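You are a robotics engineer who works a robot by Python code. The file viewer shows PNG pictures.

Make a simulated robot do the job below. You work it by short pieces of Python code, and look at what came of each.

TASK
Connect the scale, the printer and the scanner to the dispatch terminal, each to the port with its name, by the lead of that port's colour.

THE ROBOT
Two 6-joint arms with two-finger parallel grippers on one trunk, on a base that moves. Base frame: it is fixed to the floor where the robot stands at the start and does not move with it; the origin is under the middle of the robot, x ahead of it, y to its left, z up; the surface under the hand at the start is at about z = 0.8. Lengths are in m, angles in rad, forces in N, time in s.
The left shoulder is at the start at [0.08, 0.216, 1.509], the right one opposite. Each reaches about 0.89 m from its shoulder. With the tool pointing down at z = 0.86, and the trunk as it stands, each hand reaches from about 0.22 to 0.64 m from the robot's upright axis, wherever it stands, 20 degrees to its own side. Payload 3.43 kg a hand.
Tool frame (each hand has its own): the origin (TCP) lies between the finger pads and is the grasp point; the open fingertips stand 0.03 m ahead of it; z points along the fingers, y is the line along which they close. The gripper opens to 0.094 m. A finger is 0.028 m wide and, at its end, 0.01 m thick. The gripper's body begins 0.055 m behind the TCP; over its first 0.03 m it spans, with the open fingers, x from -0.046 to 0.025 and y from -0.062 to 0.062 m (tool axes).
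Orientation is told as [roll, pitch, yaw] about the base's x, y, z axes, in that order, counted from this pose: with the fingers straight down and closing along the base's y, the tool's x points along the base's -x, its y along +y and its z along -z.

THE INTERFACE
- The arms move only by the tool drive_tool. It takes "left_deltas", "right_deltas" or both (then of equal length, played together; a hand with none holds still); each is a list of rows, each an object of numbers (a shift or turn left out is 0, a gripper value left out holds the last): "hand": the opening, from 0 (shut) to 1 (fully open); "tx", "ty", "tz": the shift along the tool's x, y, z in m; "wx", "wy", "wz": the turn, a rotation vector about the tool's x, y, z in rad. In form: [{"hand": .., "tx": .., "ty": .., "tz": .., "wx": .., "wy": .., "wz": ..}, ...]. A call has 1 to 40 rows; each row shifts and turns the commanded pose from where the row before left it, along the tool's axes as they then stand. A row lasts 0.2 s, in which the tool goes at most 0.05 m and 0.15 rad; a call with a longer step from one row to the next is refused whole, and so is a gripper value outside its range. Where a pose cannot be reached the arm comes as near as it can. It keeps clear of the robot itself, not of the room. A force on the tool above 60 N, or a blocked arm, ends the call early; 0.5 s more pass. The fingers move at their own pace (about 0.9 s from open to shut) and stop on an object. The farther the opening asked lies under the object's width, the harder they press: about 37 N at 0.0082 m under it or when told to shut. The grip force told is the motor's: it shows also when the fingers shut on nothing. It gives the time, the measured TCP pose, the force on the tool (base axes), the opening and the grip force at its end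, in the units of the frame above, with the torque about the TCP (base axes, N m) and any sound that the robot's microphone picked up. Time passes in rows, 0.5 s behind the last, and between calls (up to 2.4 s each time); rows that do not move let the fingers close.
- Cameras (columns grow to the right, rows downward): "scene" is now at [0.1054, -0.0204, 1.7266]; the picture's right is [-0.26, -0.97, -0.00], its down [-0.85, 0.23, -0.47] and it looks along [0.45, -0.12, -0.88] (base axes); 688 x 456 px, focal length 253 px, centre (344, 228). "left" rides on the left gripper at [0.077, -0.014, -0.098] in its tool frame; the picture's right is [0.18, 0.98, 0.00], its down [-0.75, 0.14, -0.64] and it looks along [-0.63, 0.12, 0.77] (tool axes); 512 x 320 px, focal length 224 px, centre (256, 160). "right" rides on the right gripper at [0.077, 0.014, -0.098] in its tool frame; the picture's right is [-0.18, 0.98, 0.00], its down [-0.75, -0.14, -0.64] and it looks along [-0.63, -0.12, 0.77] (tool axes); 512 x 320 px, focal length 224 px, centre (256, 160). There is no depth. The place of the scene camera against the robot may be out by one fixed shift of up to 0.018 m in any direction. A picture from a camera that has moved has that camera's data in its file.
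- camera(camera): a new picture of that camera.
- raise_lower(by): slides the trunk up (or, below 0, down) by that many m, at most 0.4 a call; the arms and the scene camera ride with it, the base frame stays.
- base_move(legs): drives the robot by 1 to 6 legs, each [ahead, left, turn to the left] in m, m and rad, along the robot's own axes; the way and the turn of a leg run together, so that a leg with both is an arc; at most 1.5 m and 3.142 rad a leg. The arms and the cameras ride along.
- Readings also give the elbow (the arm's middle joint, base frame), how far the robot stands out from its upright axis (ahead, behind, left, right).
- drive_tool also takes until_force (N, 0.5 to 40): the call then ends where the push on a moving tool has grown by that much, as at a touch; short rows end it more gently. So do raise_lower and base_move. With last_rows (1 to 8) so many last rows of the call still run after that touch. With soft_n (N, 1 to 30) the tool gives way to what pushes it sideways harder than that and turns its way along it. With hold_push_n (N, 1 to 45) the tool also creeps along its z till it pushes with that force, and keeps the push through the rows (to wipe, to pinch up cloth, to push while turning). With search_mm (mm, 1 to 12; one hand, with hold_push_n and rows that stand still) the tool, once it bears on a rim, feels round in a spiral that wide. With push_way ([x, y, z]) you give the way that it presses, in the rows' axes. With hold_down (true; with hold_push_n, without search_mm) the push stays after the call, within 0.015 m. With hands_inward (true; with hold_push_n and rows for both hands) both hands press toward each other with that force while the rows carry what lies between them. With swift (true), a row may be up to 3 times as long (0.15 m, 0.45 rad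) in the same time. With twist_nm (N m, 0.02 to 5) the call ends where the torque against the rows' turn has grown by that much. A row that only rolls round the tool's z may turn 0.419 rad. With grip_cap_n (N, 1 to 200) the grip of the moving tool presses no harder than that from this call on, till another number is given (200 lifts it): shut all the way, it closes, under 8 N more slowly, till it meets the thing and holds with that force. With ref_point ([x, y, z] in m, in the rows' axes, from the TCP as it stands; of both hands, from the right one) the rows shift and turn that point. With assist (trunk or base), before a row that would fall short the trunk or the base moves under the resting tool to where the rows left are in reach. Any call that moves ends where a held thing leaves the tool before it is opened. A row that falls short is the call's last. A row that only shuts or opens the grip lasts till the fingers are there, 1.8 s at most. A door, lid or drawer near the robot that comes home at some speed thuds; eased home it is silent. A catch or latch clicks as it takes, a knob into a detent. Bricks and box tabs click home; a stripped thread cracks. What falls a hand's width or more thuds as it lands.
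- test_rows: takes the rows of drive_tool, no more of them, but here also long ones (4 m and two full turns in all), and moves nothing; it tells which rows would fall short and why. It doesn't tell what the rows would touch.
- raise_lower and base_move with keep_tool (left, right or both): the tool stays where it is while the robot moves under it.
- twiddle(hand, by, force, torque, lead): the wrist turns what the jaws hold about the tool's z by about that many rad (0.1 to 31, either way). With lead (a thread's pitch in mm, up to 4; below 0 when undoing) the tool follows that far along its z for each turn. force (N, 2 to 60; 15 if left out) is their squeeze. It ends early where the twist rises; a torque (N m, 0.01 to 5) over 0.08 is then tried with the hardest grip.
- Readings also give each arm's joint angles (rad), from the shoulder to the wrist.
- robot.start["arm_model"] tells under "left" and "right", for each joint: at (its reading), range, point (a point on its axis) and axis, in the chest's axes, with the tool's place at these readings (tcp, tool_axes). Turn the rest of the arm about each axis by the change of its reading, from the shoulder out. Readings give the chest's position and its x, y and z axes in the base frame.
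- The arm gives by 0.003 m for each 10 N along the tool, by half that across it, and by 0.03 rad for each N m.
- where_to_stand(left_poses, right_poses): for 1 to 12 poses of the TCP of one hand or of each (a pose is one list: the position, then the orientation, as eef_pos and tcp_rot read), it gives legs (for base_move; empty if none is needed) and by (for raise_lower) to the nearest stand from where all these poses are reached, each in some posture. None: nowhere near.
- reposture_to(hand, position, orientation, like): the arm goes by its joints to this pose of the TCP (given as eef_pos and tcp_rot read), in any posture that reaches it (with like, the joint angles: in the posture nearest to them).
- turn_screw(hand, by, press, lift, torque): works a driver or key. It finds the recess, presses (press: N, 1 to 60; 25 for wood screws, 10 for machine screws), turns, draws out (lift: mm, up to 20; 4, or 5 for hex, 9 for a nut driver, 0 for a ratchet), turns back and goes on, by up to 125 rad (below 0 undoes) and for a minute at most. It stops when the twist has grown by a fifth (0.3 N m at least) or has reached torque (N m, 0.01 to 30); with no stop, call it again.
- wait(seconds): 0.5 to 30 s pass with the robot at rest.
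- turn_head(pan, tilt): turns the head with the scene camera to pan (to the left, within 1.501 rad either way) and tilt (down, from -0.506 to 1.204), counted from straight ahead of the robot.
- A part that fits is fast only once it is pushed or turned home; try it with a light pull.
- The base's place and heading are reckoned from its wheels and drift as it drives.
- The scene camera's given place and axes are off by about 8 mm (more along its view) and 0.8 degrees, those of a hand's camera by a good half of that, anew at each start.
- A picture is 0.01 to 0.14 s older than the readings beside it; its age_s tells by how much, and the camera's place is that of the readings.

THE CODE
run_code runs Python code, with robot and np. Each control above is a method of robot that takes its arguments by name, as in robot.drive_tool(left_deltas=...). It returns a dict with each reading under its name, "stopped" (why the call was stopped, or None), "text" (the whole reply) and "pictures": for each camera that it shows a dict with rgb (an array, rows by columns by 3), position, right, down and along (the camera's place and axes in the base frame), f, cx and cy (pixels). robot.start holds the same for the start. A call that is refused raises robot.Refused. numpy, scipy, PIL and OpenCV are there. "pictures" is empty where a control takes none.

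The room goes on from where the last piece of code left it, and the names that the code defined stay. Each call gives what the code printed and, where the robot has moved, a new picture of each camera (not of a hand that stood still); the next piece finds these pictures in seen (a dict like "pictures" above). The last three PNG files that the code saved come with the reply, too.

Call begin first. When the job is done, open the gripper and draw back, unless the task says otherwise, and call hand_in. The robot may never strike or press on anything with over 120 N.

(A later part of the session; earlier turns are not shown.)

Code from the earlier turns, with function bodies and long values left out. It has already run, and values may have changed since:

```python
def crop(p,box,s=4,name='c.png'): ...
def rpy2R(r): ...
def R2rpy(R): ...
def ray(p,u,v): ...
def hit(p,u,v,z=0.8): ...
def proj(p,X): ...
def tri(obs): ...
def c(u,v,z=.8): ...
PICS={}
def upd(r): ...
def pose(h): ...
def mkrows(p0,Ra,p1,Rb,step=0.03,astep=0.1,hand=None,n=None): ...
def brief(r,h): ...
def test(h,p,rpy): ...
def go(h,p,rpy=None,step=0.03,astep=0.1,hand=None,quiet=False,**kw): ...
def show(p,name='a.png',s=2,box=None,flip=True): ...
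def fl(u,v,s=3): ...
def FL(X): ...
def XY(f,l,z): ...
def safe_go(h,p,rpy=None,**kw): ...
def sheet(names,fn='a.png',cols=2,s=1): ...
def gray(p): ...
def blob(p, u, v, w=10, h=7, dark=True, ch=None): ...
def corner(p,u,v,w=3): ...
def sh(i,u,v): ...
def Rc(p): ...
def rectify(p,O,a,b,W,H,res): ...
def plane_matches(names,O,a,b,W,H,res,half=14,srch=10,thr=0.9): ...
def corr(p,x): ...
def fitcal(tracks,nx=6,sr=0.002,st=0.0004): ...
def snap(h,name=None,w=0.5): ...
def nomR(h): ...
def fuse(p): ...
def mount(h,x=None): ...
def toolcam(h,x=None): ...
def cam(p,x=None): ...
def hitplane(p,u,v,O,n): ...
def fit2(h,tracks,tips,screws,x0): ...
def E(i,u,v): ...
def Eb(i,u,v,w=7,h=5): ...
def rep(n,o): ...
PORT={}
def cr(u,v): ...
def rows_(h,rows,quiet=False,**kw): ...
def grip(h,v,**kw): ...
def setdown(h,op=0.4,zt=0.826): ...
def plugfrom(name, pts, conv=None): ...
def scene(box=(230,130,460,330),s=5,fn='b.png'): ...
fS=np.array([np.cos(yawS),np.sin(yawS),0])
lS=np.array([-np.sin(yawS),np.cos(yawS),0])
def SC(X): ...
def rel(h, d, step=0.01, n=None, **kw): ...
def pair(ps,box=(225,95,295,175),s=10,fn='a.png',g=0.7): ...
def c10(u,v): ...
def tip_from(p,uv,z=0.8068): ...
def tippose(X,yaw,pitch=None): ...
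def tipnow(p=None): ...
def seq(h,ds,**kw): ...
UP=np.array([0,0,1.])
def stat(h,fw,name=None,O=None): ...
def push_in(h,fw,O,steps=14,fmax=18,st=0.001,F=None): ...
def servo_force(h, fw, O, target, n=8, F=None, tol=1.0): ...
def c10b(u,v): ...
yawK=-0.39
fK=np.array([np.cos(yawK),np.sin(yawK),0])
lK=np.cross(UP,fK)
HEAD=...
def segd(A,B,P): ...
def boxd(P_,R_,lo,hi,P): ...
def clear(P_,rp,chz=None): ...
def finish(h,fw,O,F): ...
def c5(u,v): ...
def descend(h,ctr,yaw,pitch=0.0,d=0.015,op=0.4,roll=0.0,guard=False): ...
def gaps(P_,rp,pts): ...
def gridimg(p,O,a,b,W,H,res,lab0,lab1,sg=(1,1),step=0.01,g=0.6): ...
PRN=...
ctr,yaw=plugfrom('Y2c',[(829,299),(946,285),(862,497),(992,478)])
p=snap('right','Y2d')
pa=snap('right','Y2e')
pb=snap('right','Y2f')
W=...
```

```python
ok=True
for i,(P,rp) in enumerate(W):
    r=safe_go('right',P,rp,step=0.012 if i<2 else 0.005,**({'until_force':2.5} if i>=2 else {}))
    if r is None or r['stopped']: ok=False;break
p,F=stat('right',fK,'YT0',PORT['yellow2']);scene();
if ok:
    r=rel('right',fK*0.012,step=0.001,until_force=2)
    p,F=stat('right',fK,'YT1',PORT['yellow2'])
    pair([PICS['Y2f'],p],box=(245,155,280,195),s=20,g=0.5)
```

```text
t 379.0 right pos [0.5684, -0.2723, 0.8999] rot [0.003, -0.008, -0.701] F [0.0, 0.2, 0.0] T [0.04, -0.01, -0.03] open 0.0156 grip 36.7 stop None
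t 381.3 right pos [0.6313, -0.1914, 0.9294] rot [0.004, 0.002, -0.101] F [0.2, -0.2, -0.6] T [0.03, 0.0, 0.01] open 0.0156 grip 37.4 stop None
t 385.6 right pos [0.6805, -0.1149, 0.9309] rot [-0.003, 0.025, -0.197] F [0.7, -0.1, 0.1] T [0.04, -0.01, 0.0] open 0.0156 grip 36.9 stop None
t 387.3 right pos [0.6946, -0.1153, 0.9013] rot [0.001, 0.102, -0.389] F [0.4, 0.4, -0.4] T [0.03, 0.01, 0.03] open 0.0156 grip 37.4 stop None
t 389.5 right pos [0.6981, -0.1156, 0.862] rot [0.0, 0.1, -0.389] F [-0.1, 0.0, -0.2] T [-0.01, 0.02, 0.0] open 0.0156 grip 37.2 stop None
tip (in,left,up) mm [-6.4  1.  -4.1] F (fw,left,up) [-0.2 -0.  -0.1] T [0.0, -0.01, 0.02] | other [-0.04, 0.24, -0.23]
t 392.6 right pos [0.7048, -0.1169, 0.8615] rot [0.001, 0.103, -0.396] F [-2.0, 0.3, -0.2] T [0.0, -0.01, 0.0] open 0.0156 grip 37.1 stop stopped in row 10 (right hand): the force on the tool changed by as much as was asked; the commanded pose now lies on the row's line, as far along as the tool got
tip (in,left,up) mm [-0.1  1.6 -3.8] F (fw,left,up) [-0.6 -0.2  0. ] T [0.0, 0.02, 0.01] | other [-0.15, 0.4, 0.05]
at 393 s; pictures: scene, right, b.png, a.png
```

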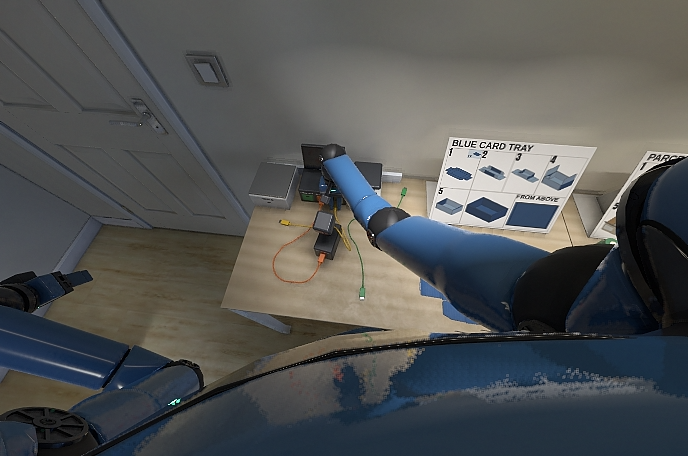

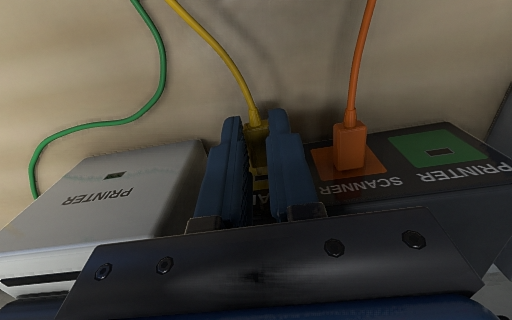

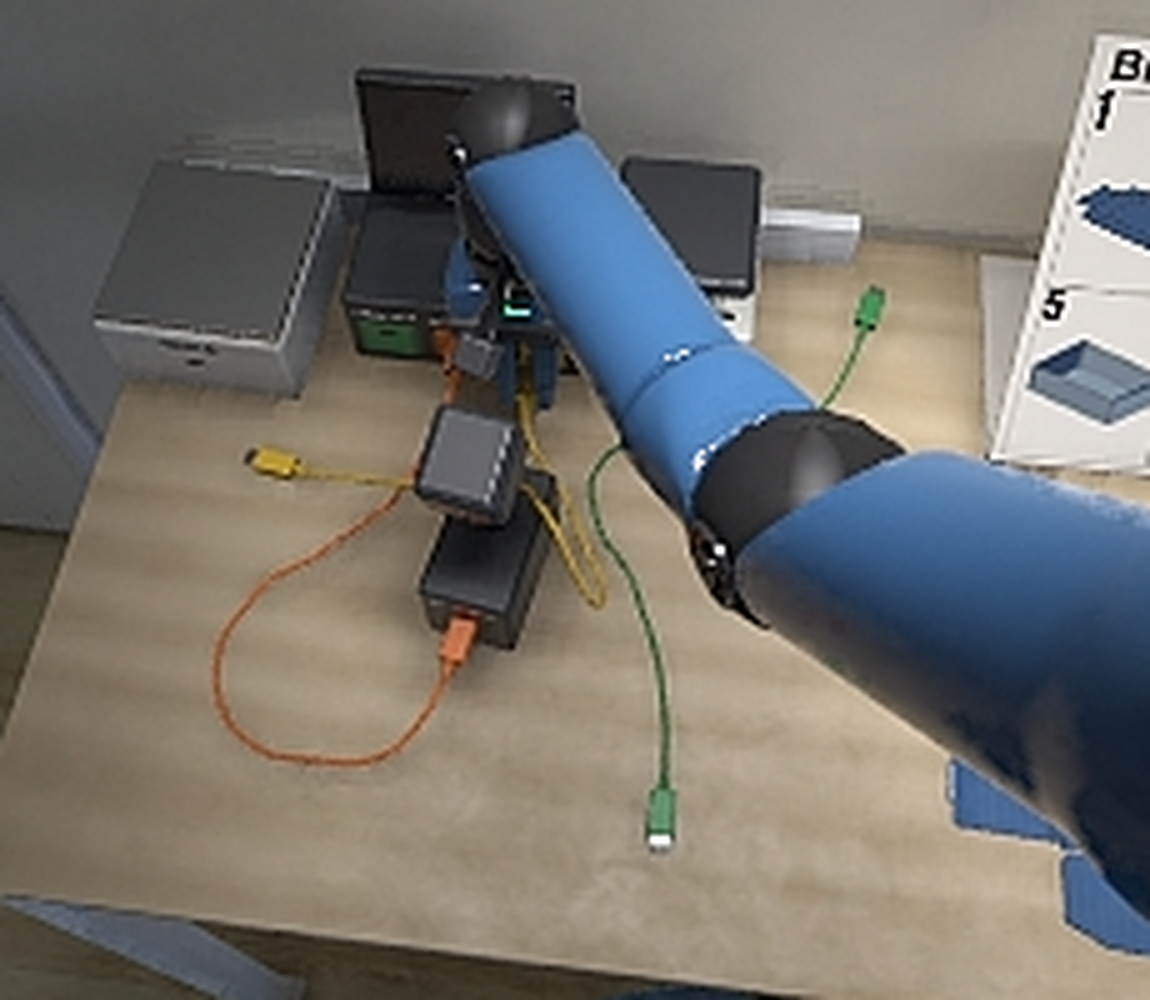

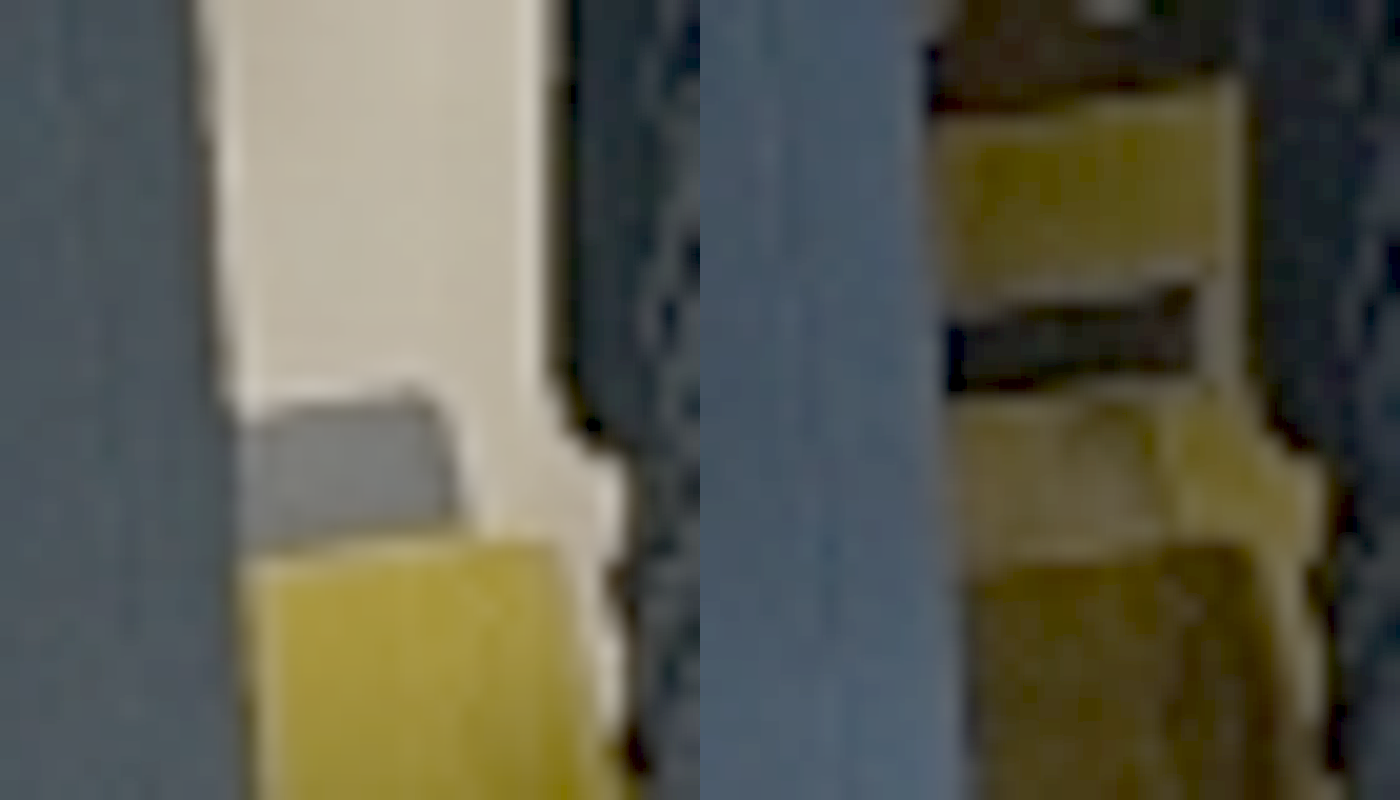

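```python
seq('right',[-0.0013*fK,0.0025*UP-0.0008*lK,0.0024*UP-0.0008*lK])
p,F=stat('right',fK,'YT2',PORT['yellow2'])
p,F=push_in('right',fK,PORT['yellow2'],steps=6,fmax=6,F=F)
pair([PICS['YT2'],p],box=(245,155,280,195),s=20,g=0.5)
```

```text
t 394.1 right pos [0.7038, -0.1194, 0.8665] rot [0.001, 0.103, -0.396] F [0.2, -0.4, 0.2] T [0.05, -0.01, 0.0] open 0.0156 grip 36.8 stop None
tip (in,left,up) mm [-0.7  0.1  0.8] F (fw,left,up) [-0.2  0.  -0.7] T [-0.05, 0.02, -0.02] | other [0.2, 0.2, -0.23]
tip (in,left,up) mm [-0.8 -1.  -0.5] F (fw,left,up) [-0.  -0.2 -2.4] T [0.05, 0.05, 0.02] | other [-0.13, 0.13, -0.14]
tip (in,left,up) mm [0.6 0.6 0. ] F (fw,left,up) [-1.2 -1.1 -2.8] T [0.0, 0.09, -0.01] | other [0.27, 0.17, -0.14]
tip (in,left,up) mm [ 1.4  0.3 -0.6] F (fw,left,up) [-2.8  0.7  1.9] T [0.02, 0.02, 0.05] | other [0.15, 0.45, -0.32]
tip (in,left,up) mm [ 0.9  0.2 -0.4] F (fw,left,up) [-2.9 -0.2  1. ] T [0.02, 0.05, -0.05] | other [-0.23, -0.3, 0.06]
tip (in,left,up) mm [ 2.7  0.3 -0.3] F (fw,left,up) [-3.6  0.7 -1.5] T [0.08, 0.11, 0.04] | other [-0.17, -0.08, -0.09]
tip (in,left,up) mm [ 2.6  0.3 -0.3] F (fw,left,up) [-4.6 -0.  -1.5] T [0.08, 0.14, 0.04] | other [-0.13, -0.09, -0.01]
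at 401 s; pictures: scene, right, a.png
```

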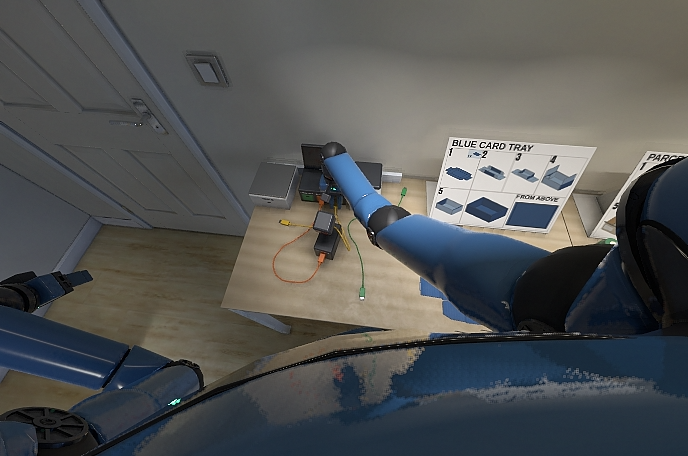

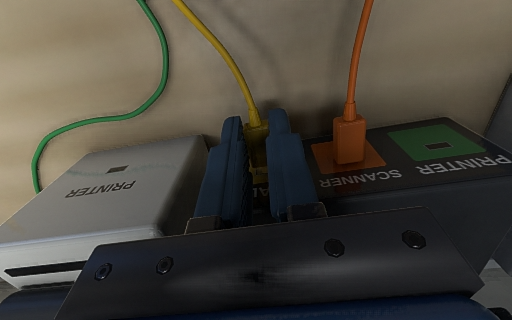

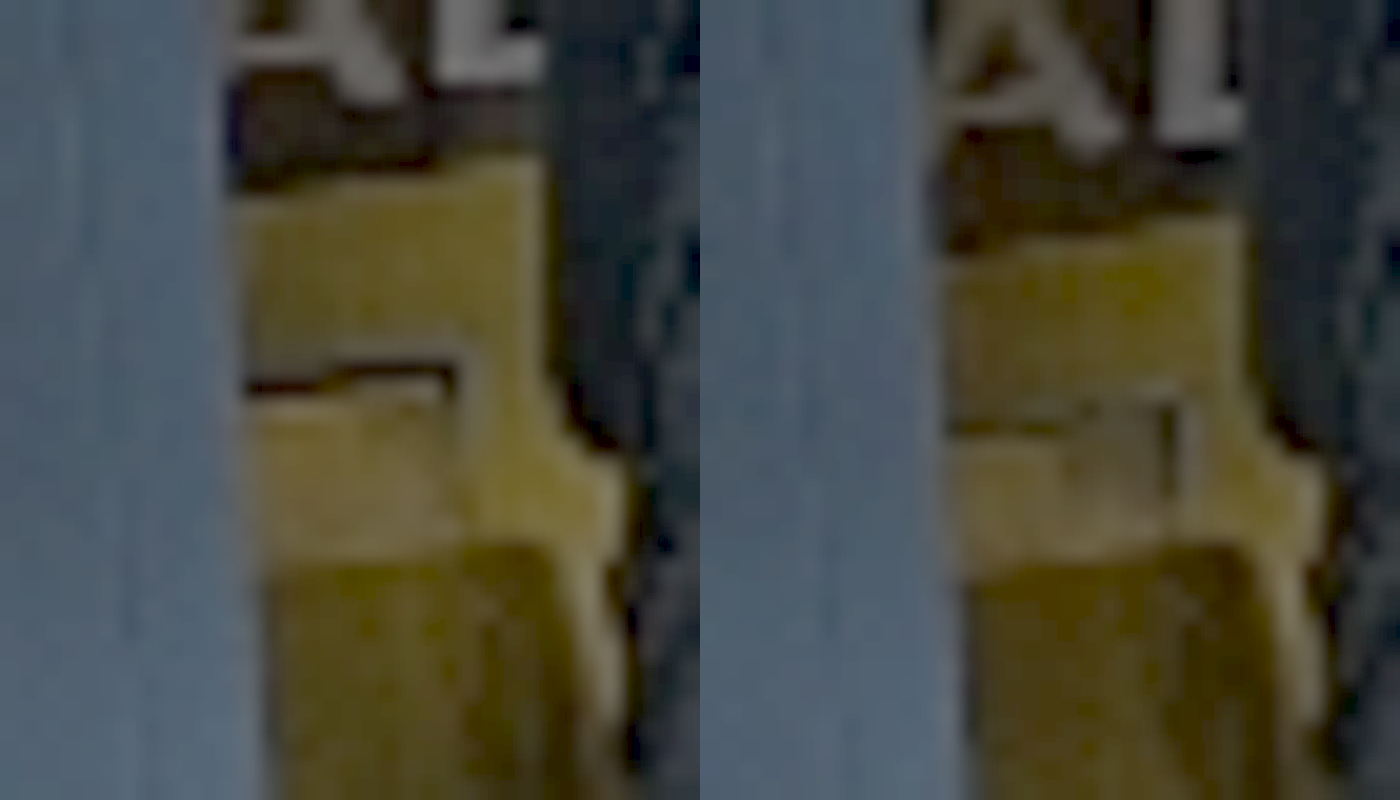

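```python
p,F=push_in('right',fK,PORT['yellow2'],steps=18,fmax=16,F=F)
PICS['YT3']=p
pair([PICS['YT1'],p],box=(235,115,290,205),s=10,g=0.5)
```

```text
tip (in,left,up) mm [ 3.2  0.  -0.2] F (fw,left,up) [-6.9 -1.6  3.1] T [0.01, 0.04, -0.04] | other [0.22, 0.09, 0.12]
tip (in,left,up) mm [ 3.6  0.7 -0.2] F (fw,left,up) [-7.6  0.4  1.9] T [0.03, 0.14, 0.0] | other [-0.17, 0.37, -0.33]
tip (in,left,up) mm [ 3.5  0.4 -0.1] F (fw,left,up) [-8.5  1.3  0.2] T [0.09, 0.13, 0.08] | other [-0.39, -0.04, 0.09]
tip (in,left,up) mm [ 4.1 -0.6  0. ] F (fw,left,up) [-10.3   0.8   1.7] T [0.1, 0.15, 0.0] | other [-0.22, 0.11, 0.15]
tip (in,left,up) mm [ 4.6 -0.5 -0.5] F (fw,left,up) [-10.6   0.9  -0.9] T [0.1, 0.24, 0.03] | other [0.01, -0.06, -0.1]
tip (in,left,up) mm [ 4.7 -0.5 -0.5] F (fw,left,up) [-11.3   0.8  -0.3] T [0.16, 0.27, 0.04] | other [-0.03, 0.08, -0.13]
heard snap
tip (in,left,up) mm [ 7.5 -0.7 -0.9] F (fw,left,up) [-8.5  1.  -2. ] T [0.12, 0.23, 0.05] | other [-0.17, 0.31, 0.4]
tip (in,left,up) mm [ 7.4 -0.7 -0.3] F (fw,left,up) [-8.7  1.1 -0.6] T [0.13, 0.19, 0.04] | other [-0.09, -0.13, 0.01]
tip (in,left,up) mm [ 8.  -0.1 -0.3] F (fw,left,up) [-9.8 -0.6 -0.3] T [0.09, 0.2, 0.0] | other [0.03, 0.28, 0.17]
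tip (in,left,up) mm [ 8.4 -0.7 -0.2] F (fw,left,up) [-12.   -0.7   0.4] T [0.09, 0.24, -0.04] | other [0.08, -0.04, 0.16]
tip (in,left,up) mm [ 8.5 -0.  -0.4] F (fw,left,up) [-14.4  -1.    0.6] T [0.08, 0.3, -0.04] | other [0.48, 0.11, 0.31]
tip (in,left,up) mm [ 7.8 -0.4 -0.2] F (fw,left,up) [-16.2   0.4   0.9] T [0.15, 0.33, -0.04] | other [-0.04, -0.01, 0.01]
at 412 s; pictures: scene, right, a.png
```

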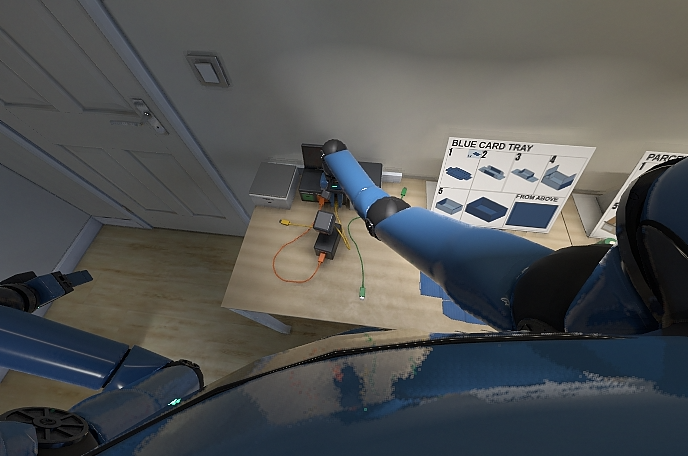

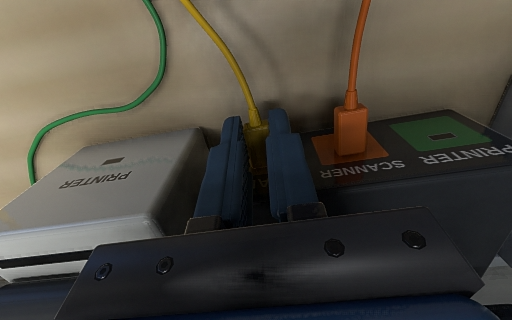

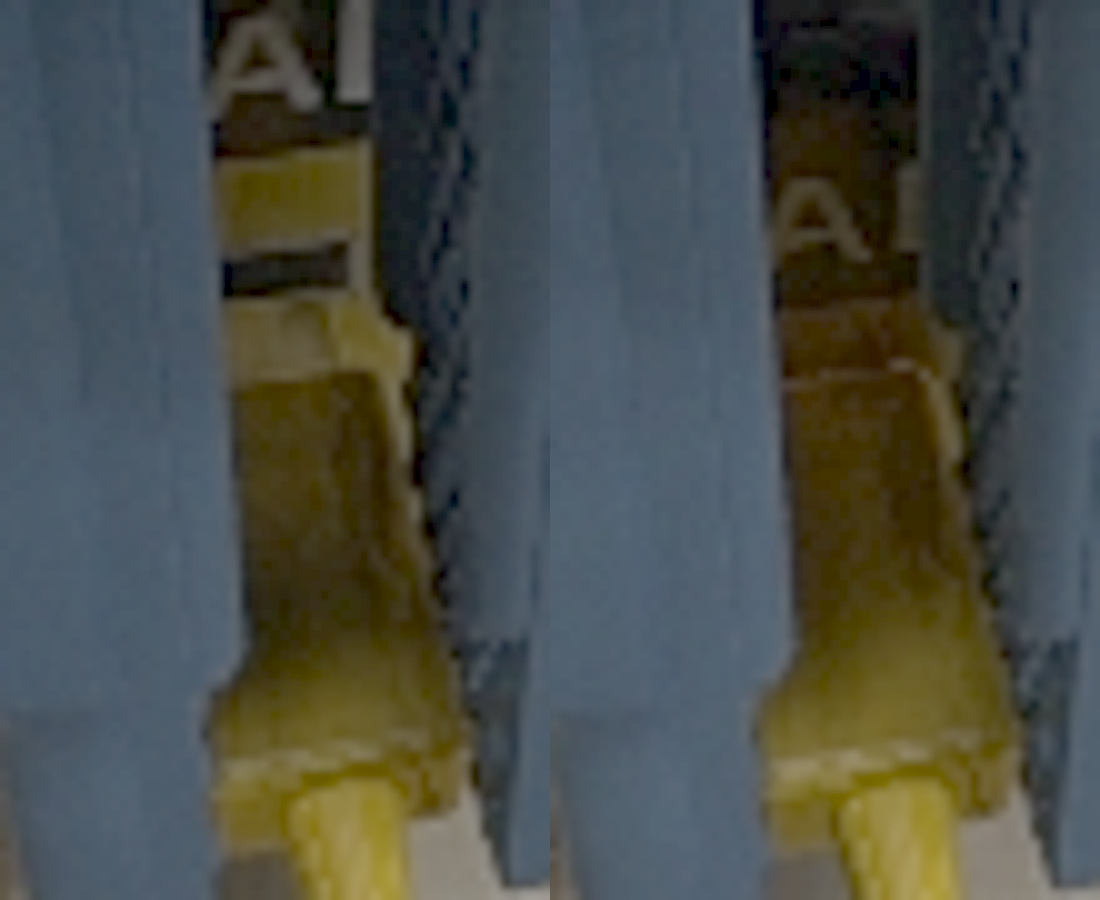

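```python
finish('right',fK,PORT['yellow2'],F)
rel('right',-0.010*fK+0.045*UP,step=0.008,until_force=3)
p=snap('right','YT4');show(p,'a.png',6,(160,60,400,220))
```

```text
-- light pull
tip (in,left,up) mm [ 8.1 -0.4  0.2] F (fw,left,up) [-12.9  -0.3   2.3] T [0.07, 0.2, -0.01] | other [-0.19, -0.06, -0.12]
tip (in,left,up) mm [ 8.3 -0.1 -0.4] F (fw,left,up) [-8.6 -0.4 -0.5] T [0.07, 0.17, 0.0] | other [0.55, 0.02, 0.11]
tip (in,left,up) mm [ 8.  -0.6  0.2] F (fw,left,up) [-4.9 -0.2 -1.4] T [0.02, 0.13, 0.0] | other [-0.22, 0.06, -0.02]
tip (in,left,up) mm [ 8.3 -1.   0.8] F (fw,left,up) [ 1.6 -1.7 -2.4] T [-0.06, 0.02, -0.01] | other [0.06, 0.41, 0.18]
tip (in,left,up) mm [ 8.3 -1.   0.8] F (fw,left,up) [ 1.7 -2.  -2.3] T [-0.09, 0.03, -0.01] | other [-0.35, -0.23, -0.21]
tip (in,left,up) mm [ 8.3 -0.9  0.8] F (fw,left,up) [ 1.8 -0.4 -1.4] T [-0.03, 0.02, 0.04] | other [-0.16, -0.11, -0.01]
-- press
tip (in,left,up) mm [ 8.  -0.5  0.4] F (fw,left,up) [-2.7 -0.8  0.6] T [0.01, 0.03, 0.0] | other [-0.26, -0.17, 0.23]
tip (in,left,up) mm [ 7.8 -0.5 -0.1] F (fw,left,up) [-4.8  0.5  1.3] T [0.05, 0.07, 0.02] | other [0.15, -0.3, 0.12]
tip (in,left,up) mm [ 8.1 -0.6 -0.2] F (fw,left,up) [-8.   1.3  0.5] T [0.09, 0.15, 0.02] | other [0.23, -0.2, 0.41]
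tip (in,left,up) mm [ 8.1 -0.5  0.4] F (fw,left,up) [-9.6  1.5 -0.1] T [0.1, 0.14, 0.0] | other [0.25, 0.4, -0.09]
tip (in,left,up) mm [ 7.9  0.2 -0.1] F (fw,left,up) [-11.8   1.1   0.4] T [0.11, 0.22, 0.05] | other [-0.11, 0.01, -0.14]
-- ease
tip (in,left,up) mm [ 7.9  0.1 -0.1] F (fw,left,up) [-10.3   1.    0.3] T [0.13, 0.13, -0.02] | other [0.37, 0.1, 0.31]
tip (in,left,up) mm [ 8.  -0.4 -0.3] F (fw,left,up) [-4.  -0.1 -0.6] T [0.05, 0.12, -0.02] | other [-0.1, -0.42, 0.64]
t 425.5 right pos [0.7111, -0.1216, 0.8662] rot [-0.001, 0.108, -0.397] F [-0.6, -0.5, -0.1] T [0.01, -0.02, 0.01] open 0.0326 grip 0.1 stop None
t 426.5 right pos [0.711, -0.1192, 0.8772] rot [-0.001, 0.1, -0.395] F [-0.7, -0.1, 0.5] T [0.04, 0.01, -0.02] open 0.0326 grip 0.1 stop None
t 428.7 right pos [0.7026, -0.1171, 0.9224] rot [-0.001, 0.1, -0.395] F [0.8, -0.6, 0.5] T [-0.02, 0.0, 0.01] open 0.0326 grip 0.1 stop None
at 429 s; pictures: scene, right, a.png
```

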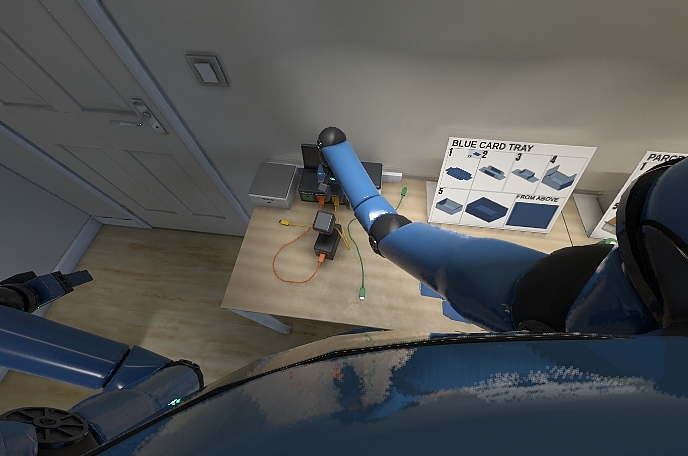

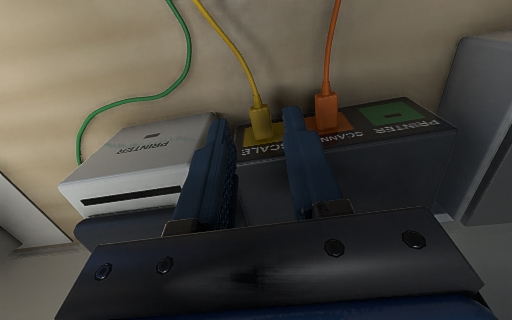

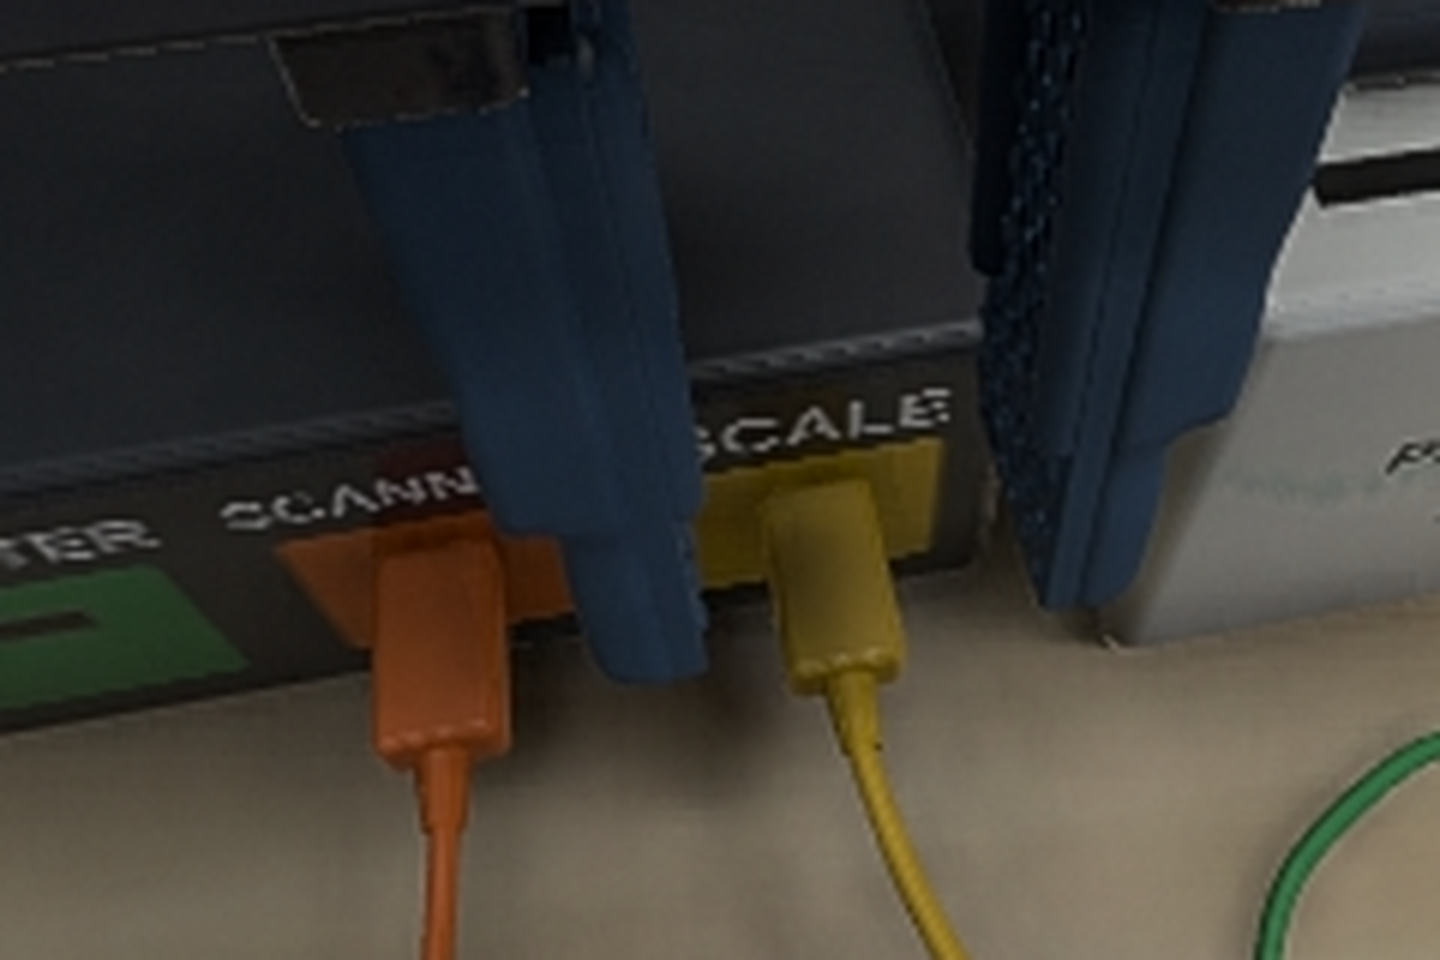

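```python
safe_go('right',XY(0.675,0.16,0.965),[0,-0.1,-0.39],step=0.015)
snap('right','B0')
r=upd(robot.base_move(legs=[[0.03,0.10,0]],until_force=8));print(r['stopped'],r['robot x, y, heading'],r['chest position'],r['chest axes']);brief(r,'right')
p=snap('right','B1');show(p,'a.png',3);scene();
```

```text
t 430.6 right pos [0.6835, -0.1053, 0.9661] rot [-0.002, -0.099, -0.389] F [-0.1, 0.0, 0.1] T [-0.01, -0.01, -0.01] open 0.0326 grip 0.0 stop None
None [0.1276, 0.1059, -0.002] [0.1291, 0.0999, 1.4144] [[1.0, -0.0034, -0.0005], [0.0034, 1.0, 0.0003], [0.0005, -0.0003, 1.0]]
t 434.0 right pos [0.715, -0.0041, 0.9654] rot [-0.002, -0.097, -0.389] F [0.2, -0.1, -0.4] T [-0.03, 0.01, 0.01] open 0.0326 grip 0.1 stop None
at 435 s; pictures: scene, right, left, a.png, b.png
```

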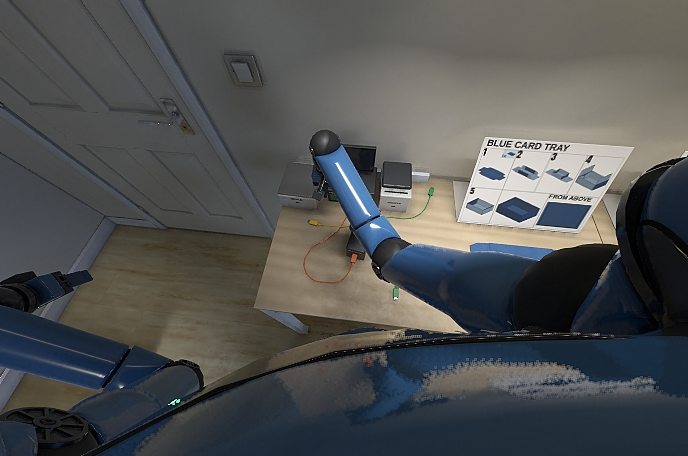

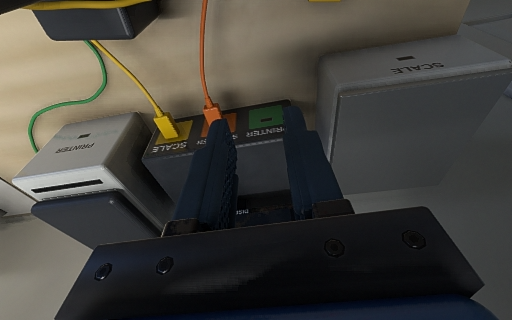

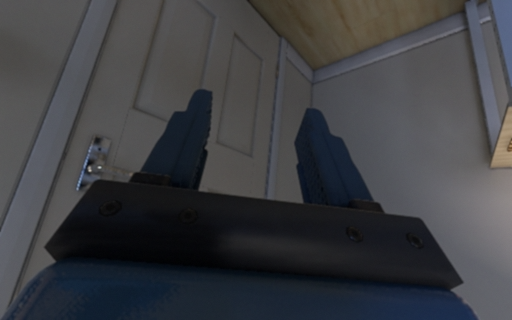

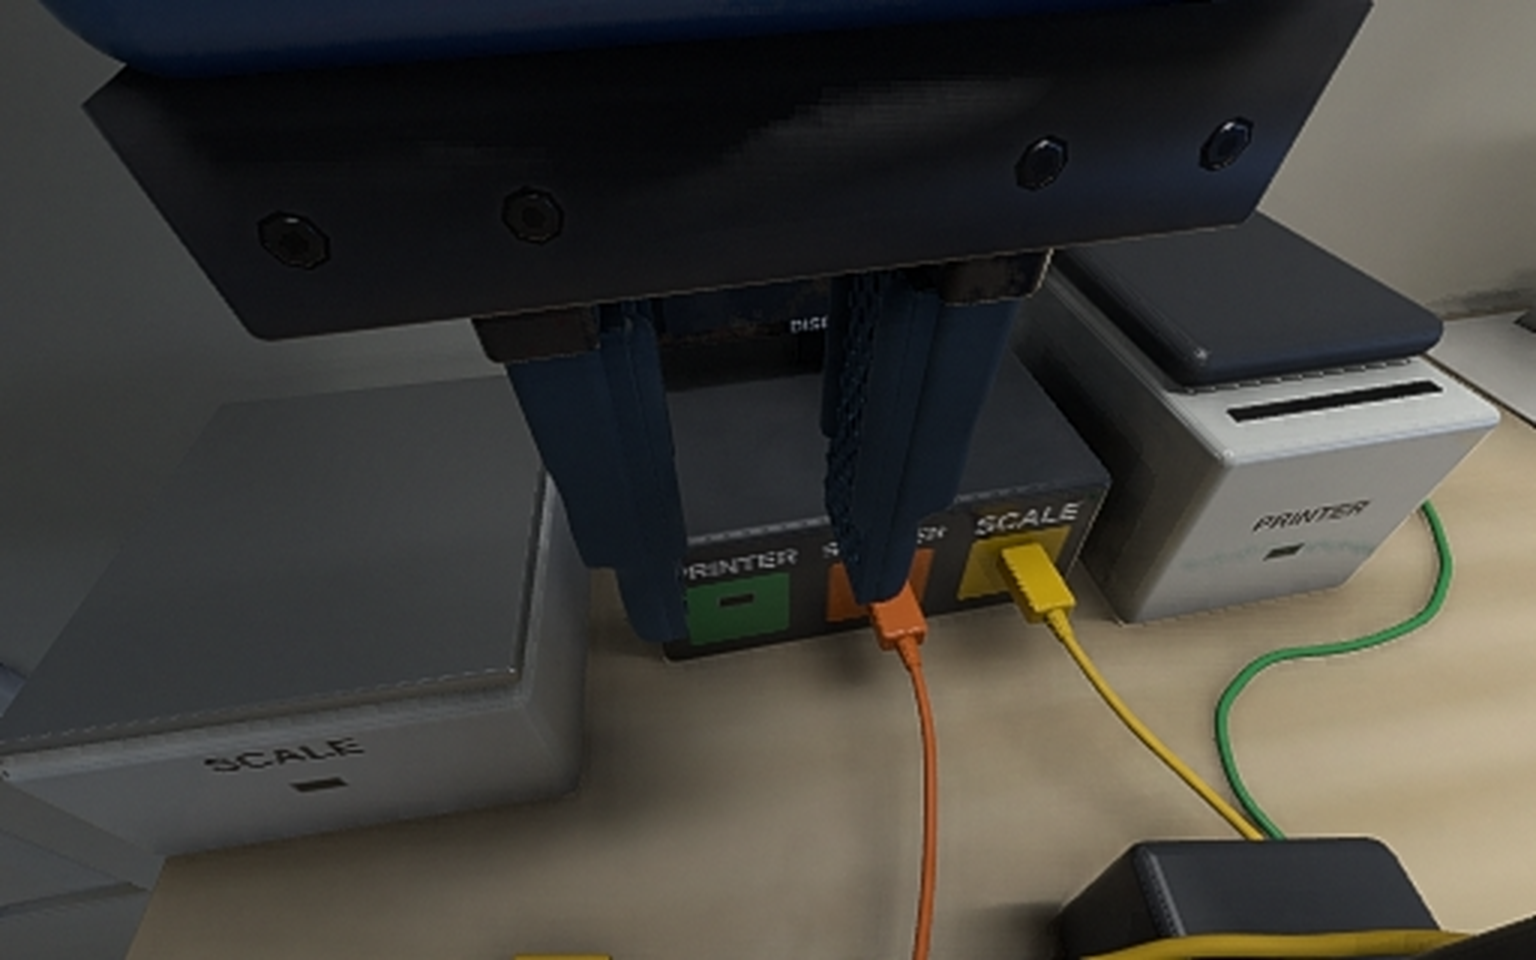

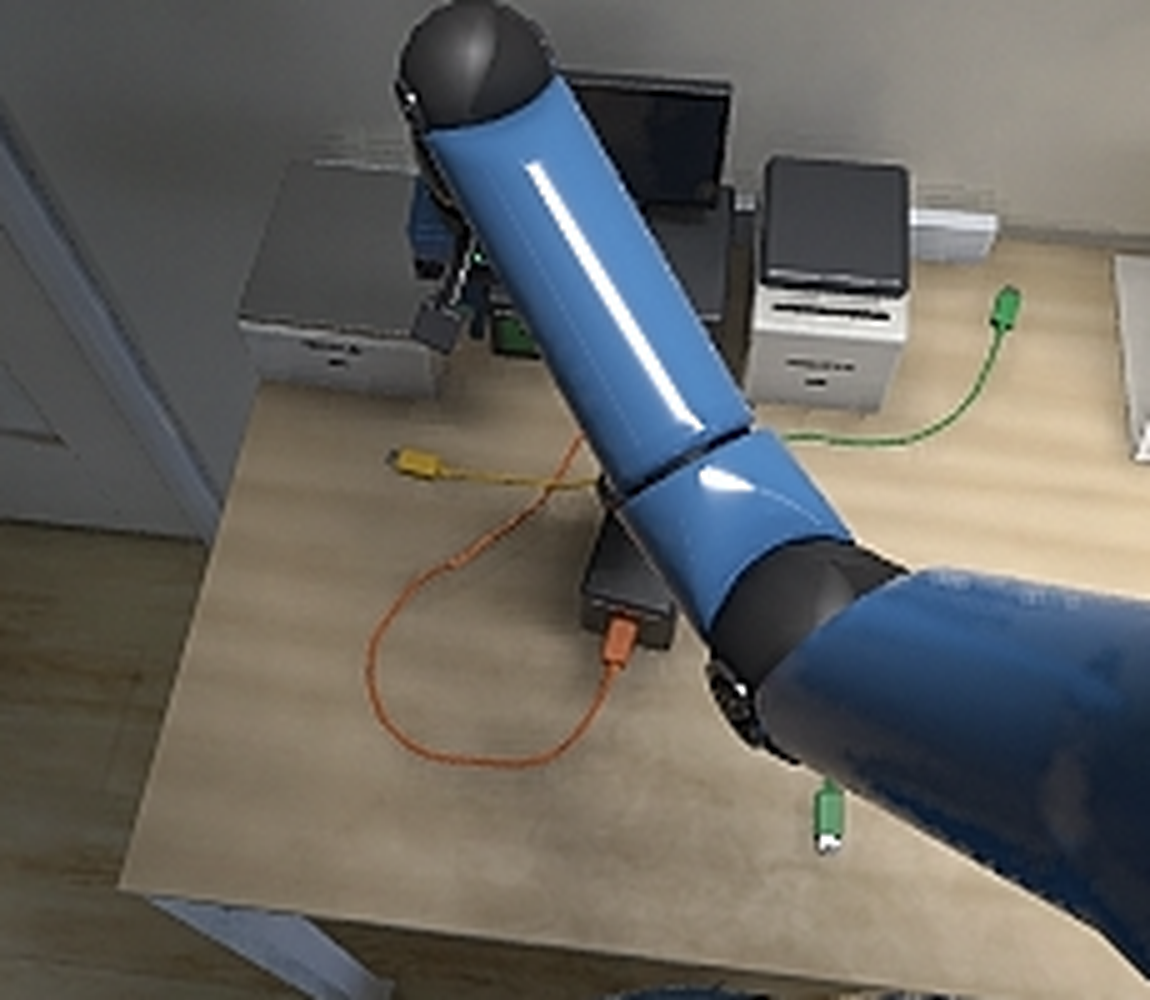

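```python
p=PICS['B1'];q=cam(p)
for n,uv in [('scale',(319,785)),('green',(736,599)),('printer',(1283,551))]:
    X=hit(q,*blob(p,*fl(*uv),12,6),0.8405);print(n,FL(X),FL(PORT[n]))
def heading(q,a,b,z):
    A=hit(q,*a,z);B=hit(q,*b,z);d=A-B;print('heading',np.arctan2(-d[0],d[1]),FL(A),FL(B))
heading(q,fl(30,743),fl(510,672),0.899)
heading(q,fl(165,855),fl(560,797),0.8)
heading(q,fl(1229,409),fl(1434,381),0.899)
heading(q,fl(1130,624),fl(1335,587),0.8)
heading(q,fl(690,540),fl(1095,479),0.883)
for P,rp in [(XY(0.63,0.32,0.94),[0,-0.1,0.5]),(XY(0.615,0.325,0.875),[0,0,0.95])]:
    print(clear(P,rp),gaps(P,rp,HEAD))
    if safe_go('right',P,rp,step=0.015,hand=0.45) is None: break
p=snap('right','Y1u');show(p,'a.png',6,(160,20,400,180))
```

```text
scale [0.6869 0.4027 0.8405] [0.6859 0.4031 0.8415]
green [0.7273 0.2654 0.8405] [0.7259 0.2661 0.8417]
printer [0.7046 0.0521 0.8405] [0.7035 0.0519 0.8412]
heading -0.42749264334588655 [0.6812 0.4382 0.899 ] [0.6765 0.328  0.899 ]
heading -0.4465656254776786 [0.6935 0.4734 0.8   ] [0.6853 0.3393 0.8   ]
heading -0.411667829620985 [0.7288 0.0876 0.899 ] [0.7267 0.0065 0.899 ]
heading -0.4013715606034187 [0.7083 0.0999 0.8   ] [0.7067 0.0012 0.8   ]
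heading -0.40496131392665746 [0.7238 0.2789 0.883 ] [0.721  0.1374 0.883 ]
D 0.573 elbow [ 0.3827 -0.0548  1.1005] forearm gap 0.093 camera gap 0.049 body gap 0.092 [0.049 0.097 0.13  0.097 0.112]
t 436.7 right pos [0.7031, 0.0603, 0.9396] rot [0.0, -0.097, 0.501] F [0.2, 0.1, 0.5] T [-0.02, -0.02, 0.01] open 0.0428 grip 0.1 stop None
D 0.616 elbow [ 0.3905 -0.0453  1.1069] forearm gap 0.065 camera gap 0.037 body gap 0.107 [0.037 0.112 0.142 0.102 0.129]
t 438.2 right pos [0.6919, 0.069, 0.876] rot [-0.003, 0.0, 0.948] F [0.5, 0.6, 0.2] T [0.0, 0.0, -0.02] open 0.0428 grip 0.0 stop None
at 439 s; pictures: scene, right, a.png
```

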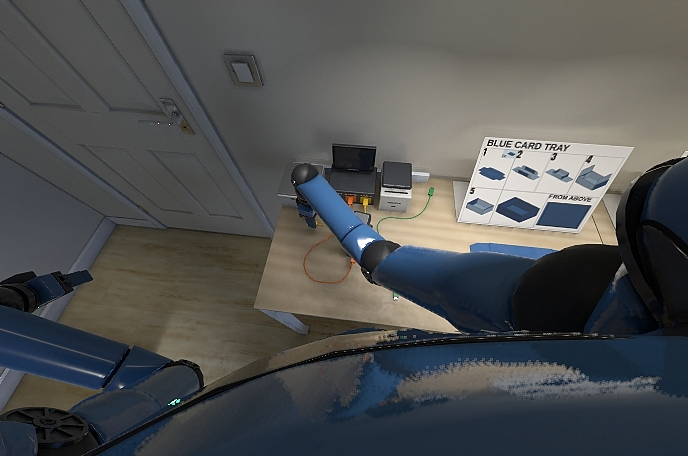

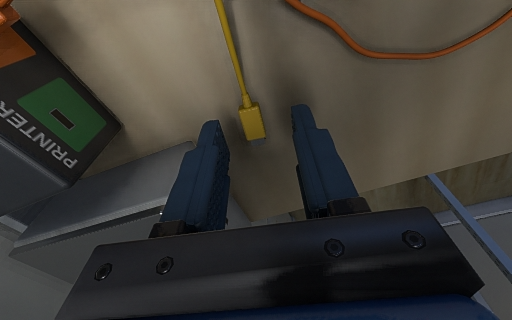

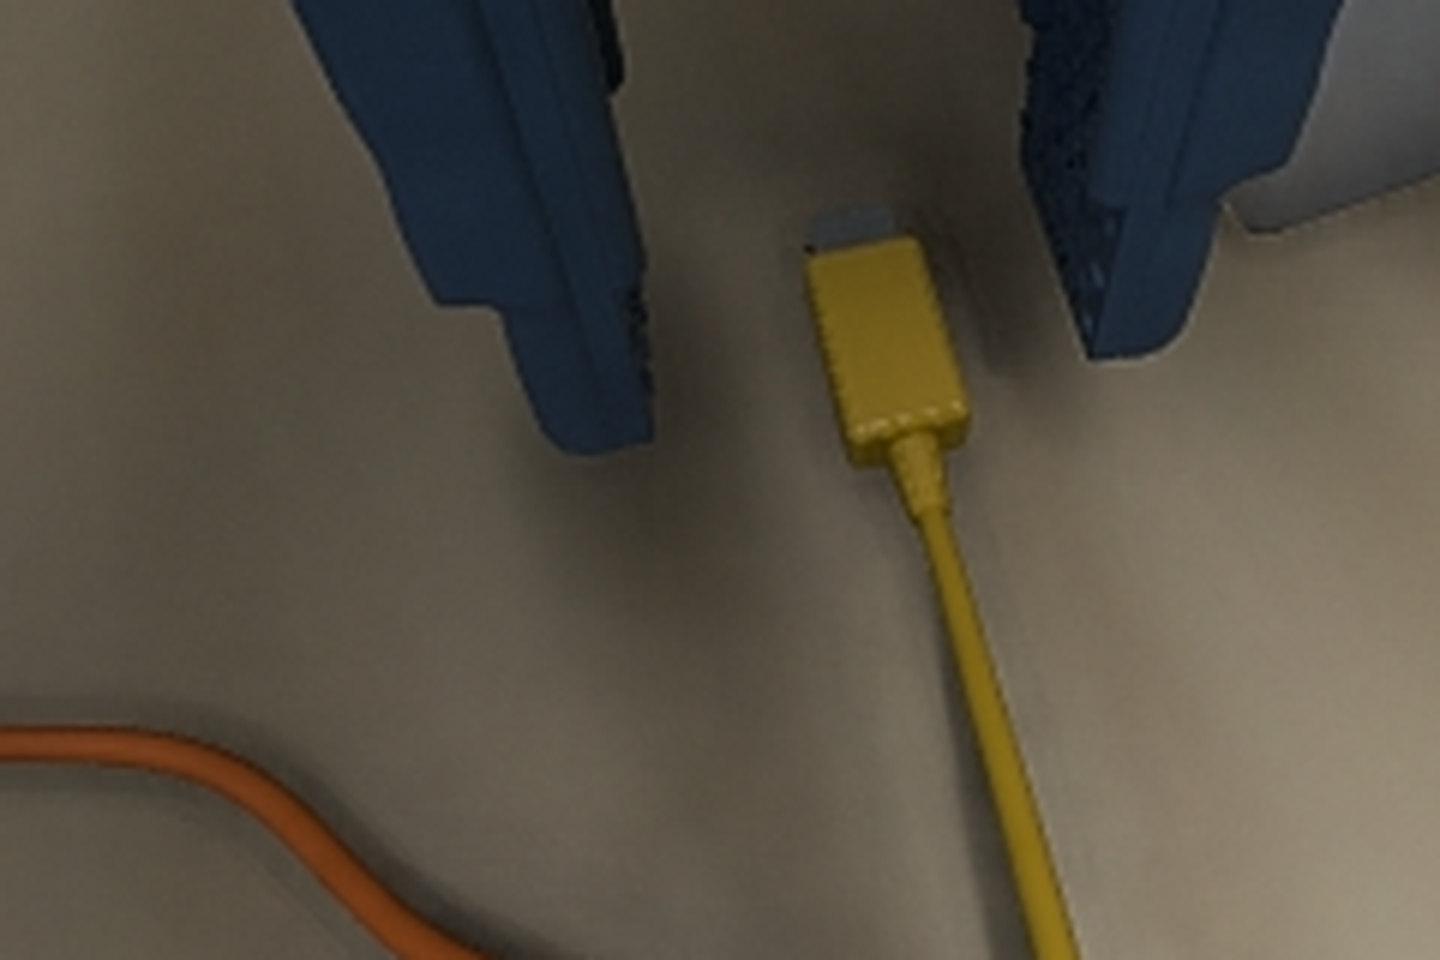

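```python
ctr,yaw=plugfrom('Y1u',[(806,256),(918,237),(845,433),(968,410)])
T=ctr.copy();T[2]=0.831;T-=0.006*np.array([np.cos(yaw),np.sin(yaw),0])
STALK=np.array([PORT['scanner']+a*fS+b*lS+(z-PORT['scanner'][2])*UP for a in (0.052,0.067,0.082) for b in (-0.013,0.013) for z in np.linspace(0.87,0.95,9)])
print(clear(T,[0,-0.08,yaw]),gaps(T,[0,-0.08,yaw],np.vstack([HEAD,STALK])))
T=descend('right',ctr,yaw,pitch=-0.08,d=0.018,guard=True)
p=snap('right','Y1v');show(p,'a.png',6,(160,60,400,220))
```

```text
ctr [0.7075 0.0788 0.809 ] [0.6262 0.3387 0.809 ] yaw 0.9603979599444276 len 0.028235469737567496 wid 0.016390424775664755 0.016403528030323956
D 0.641 elbow [ 0.3988 -0.0474  1.1114] forearm gap 0.040 camera gap 0.036 body gap 0.106 [0.036 0.115 0.144 0.098 0.145]
t 443.8 right pos [0.7056, 0.0765, 0.8317] rot [0.001, -0.081, 0.96] F [0.8, 0.5, 0.4] T [0.03, 0.03, 0.0] open 0.0376 grip 0.1 stop stopped in row 8 (right hand): the force on the tool changed by as much as was asked; the commanded pose now lies on the row's line, as far along as the tool got
target [0.7046 0.0746 0.831 ]
at 444 s; pictures: scene, right, a.png
```

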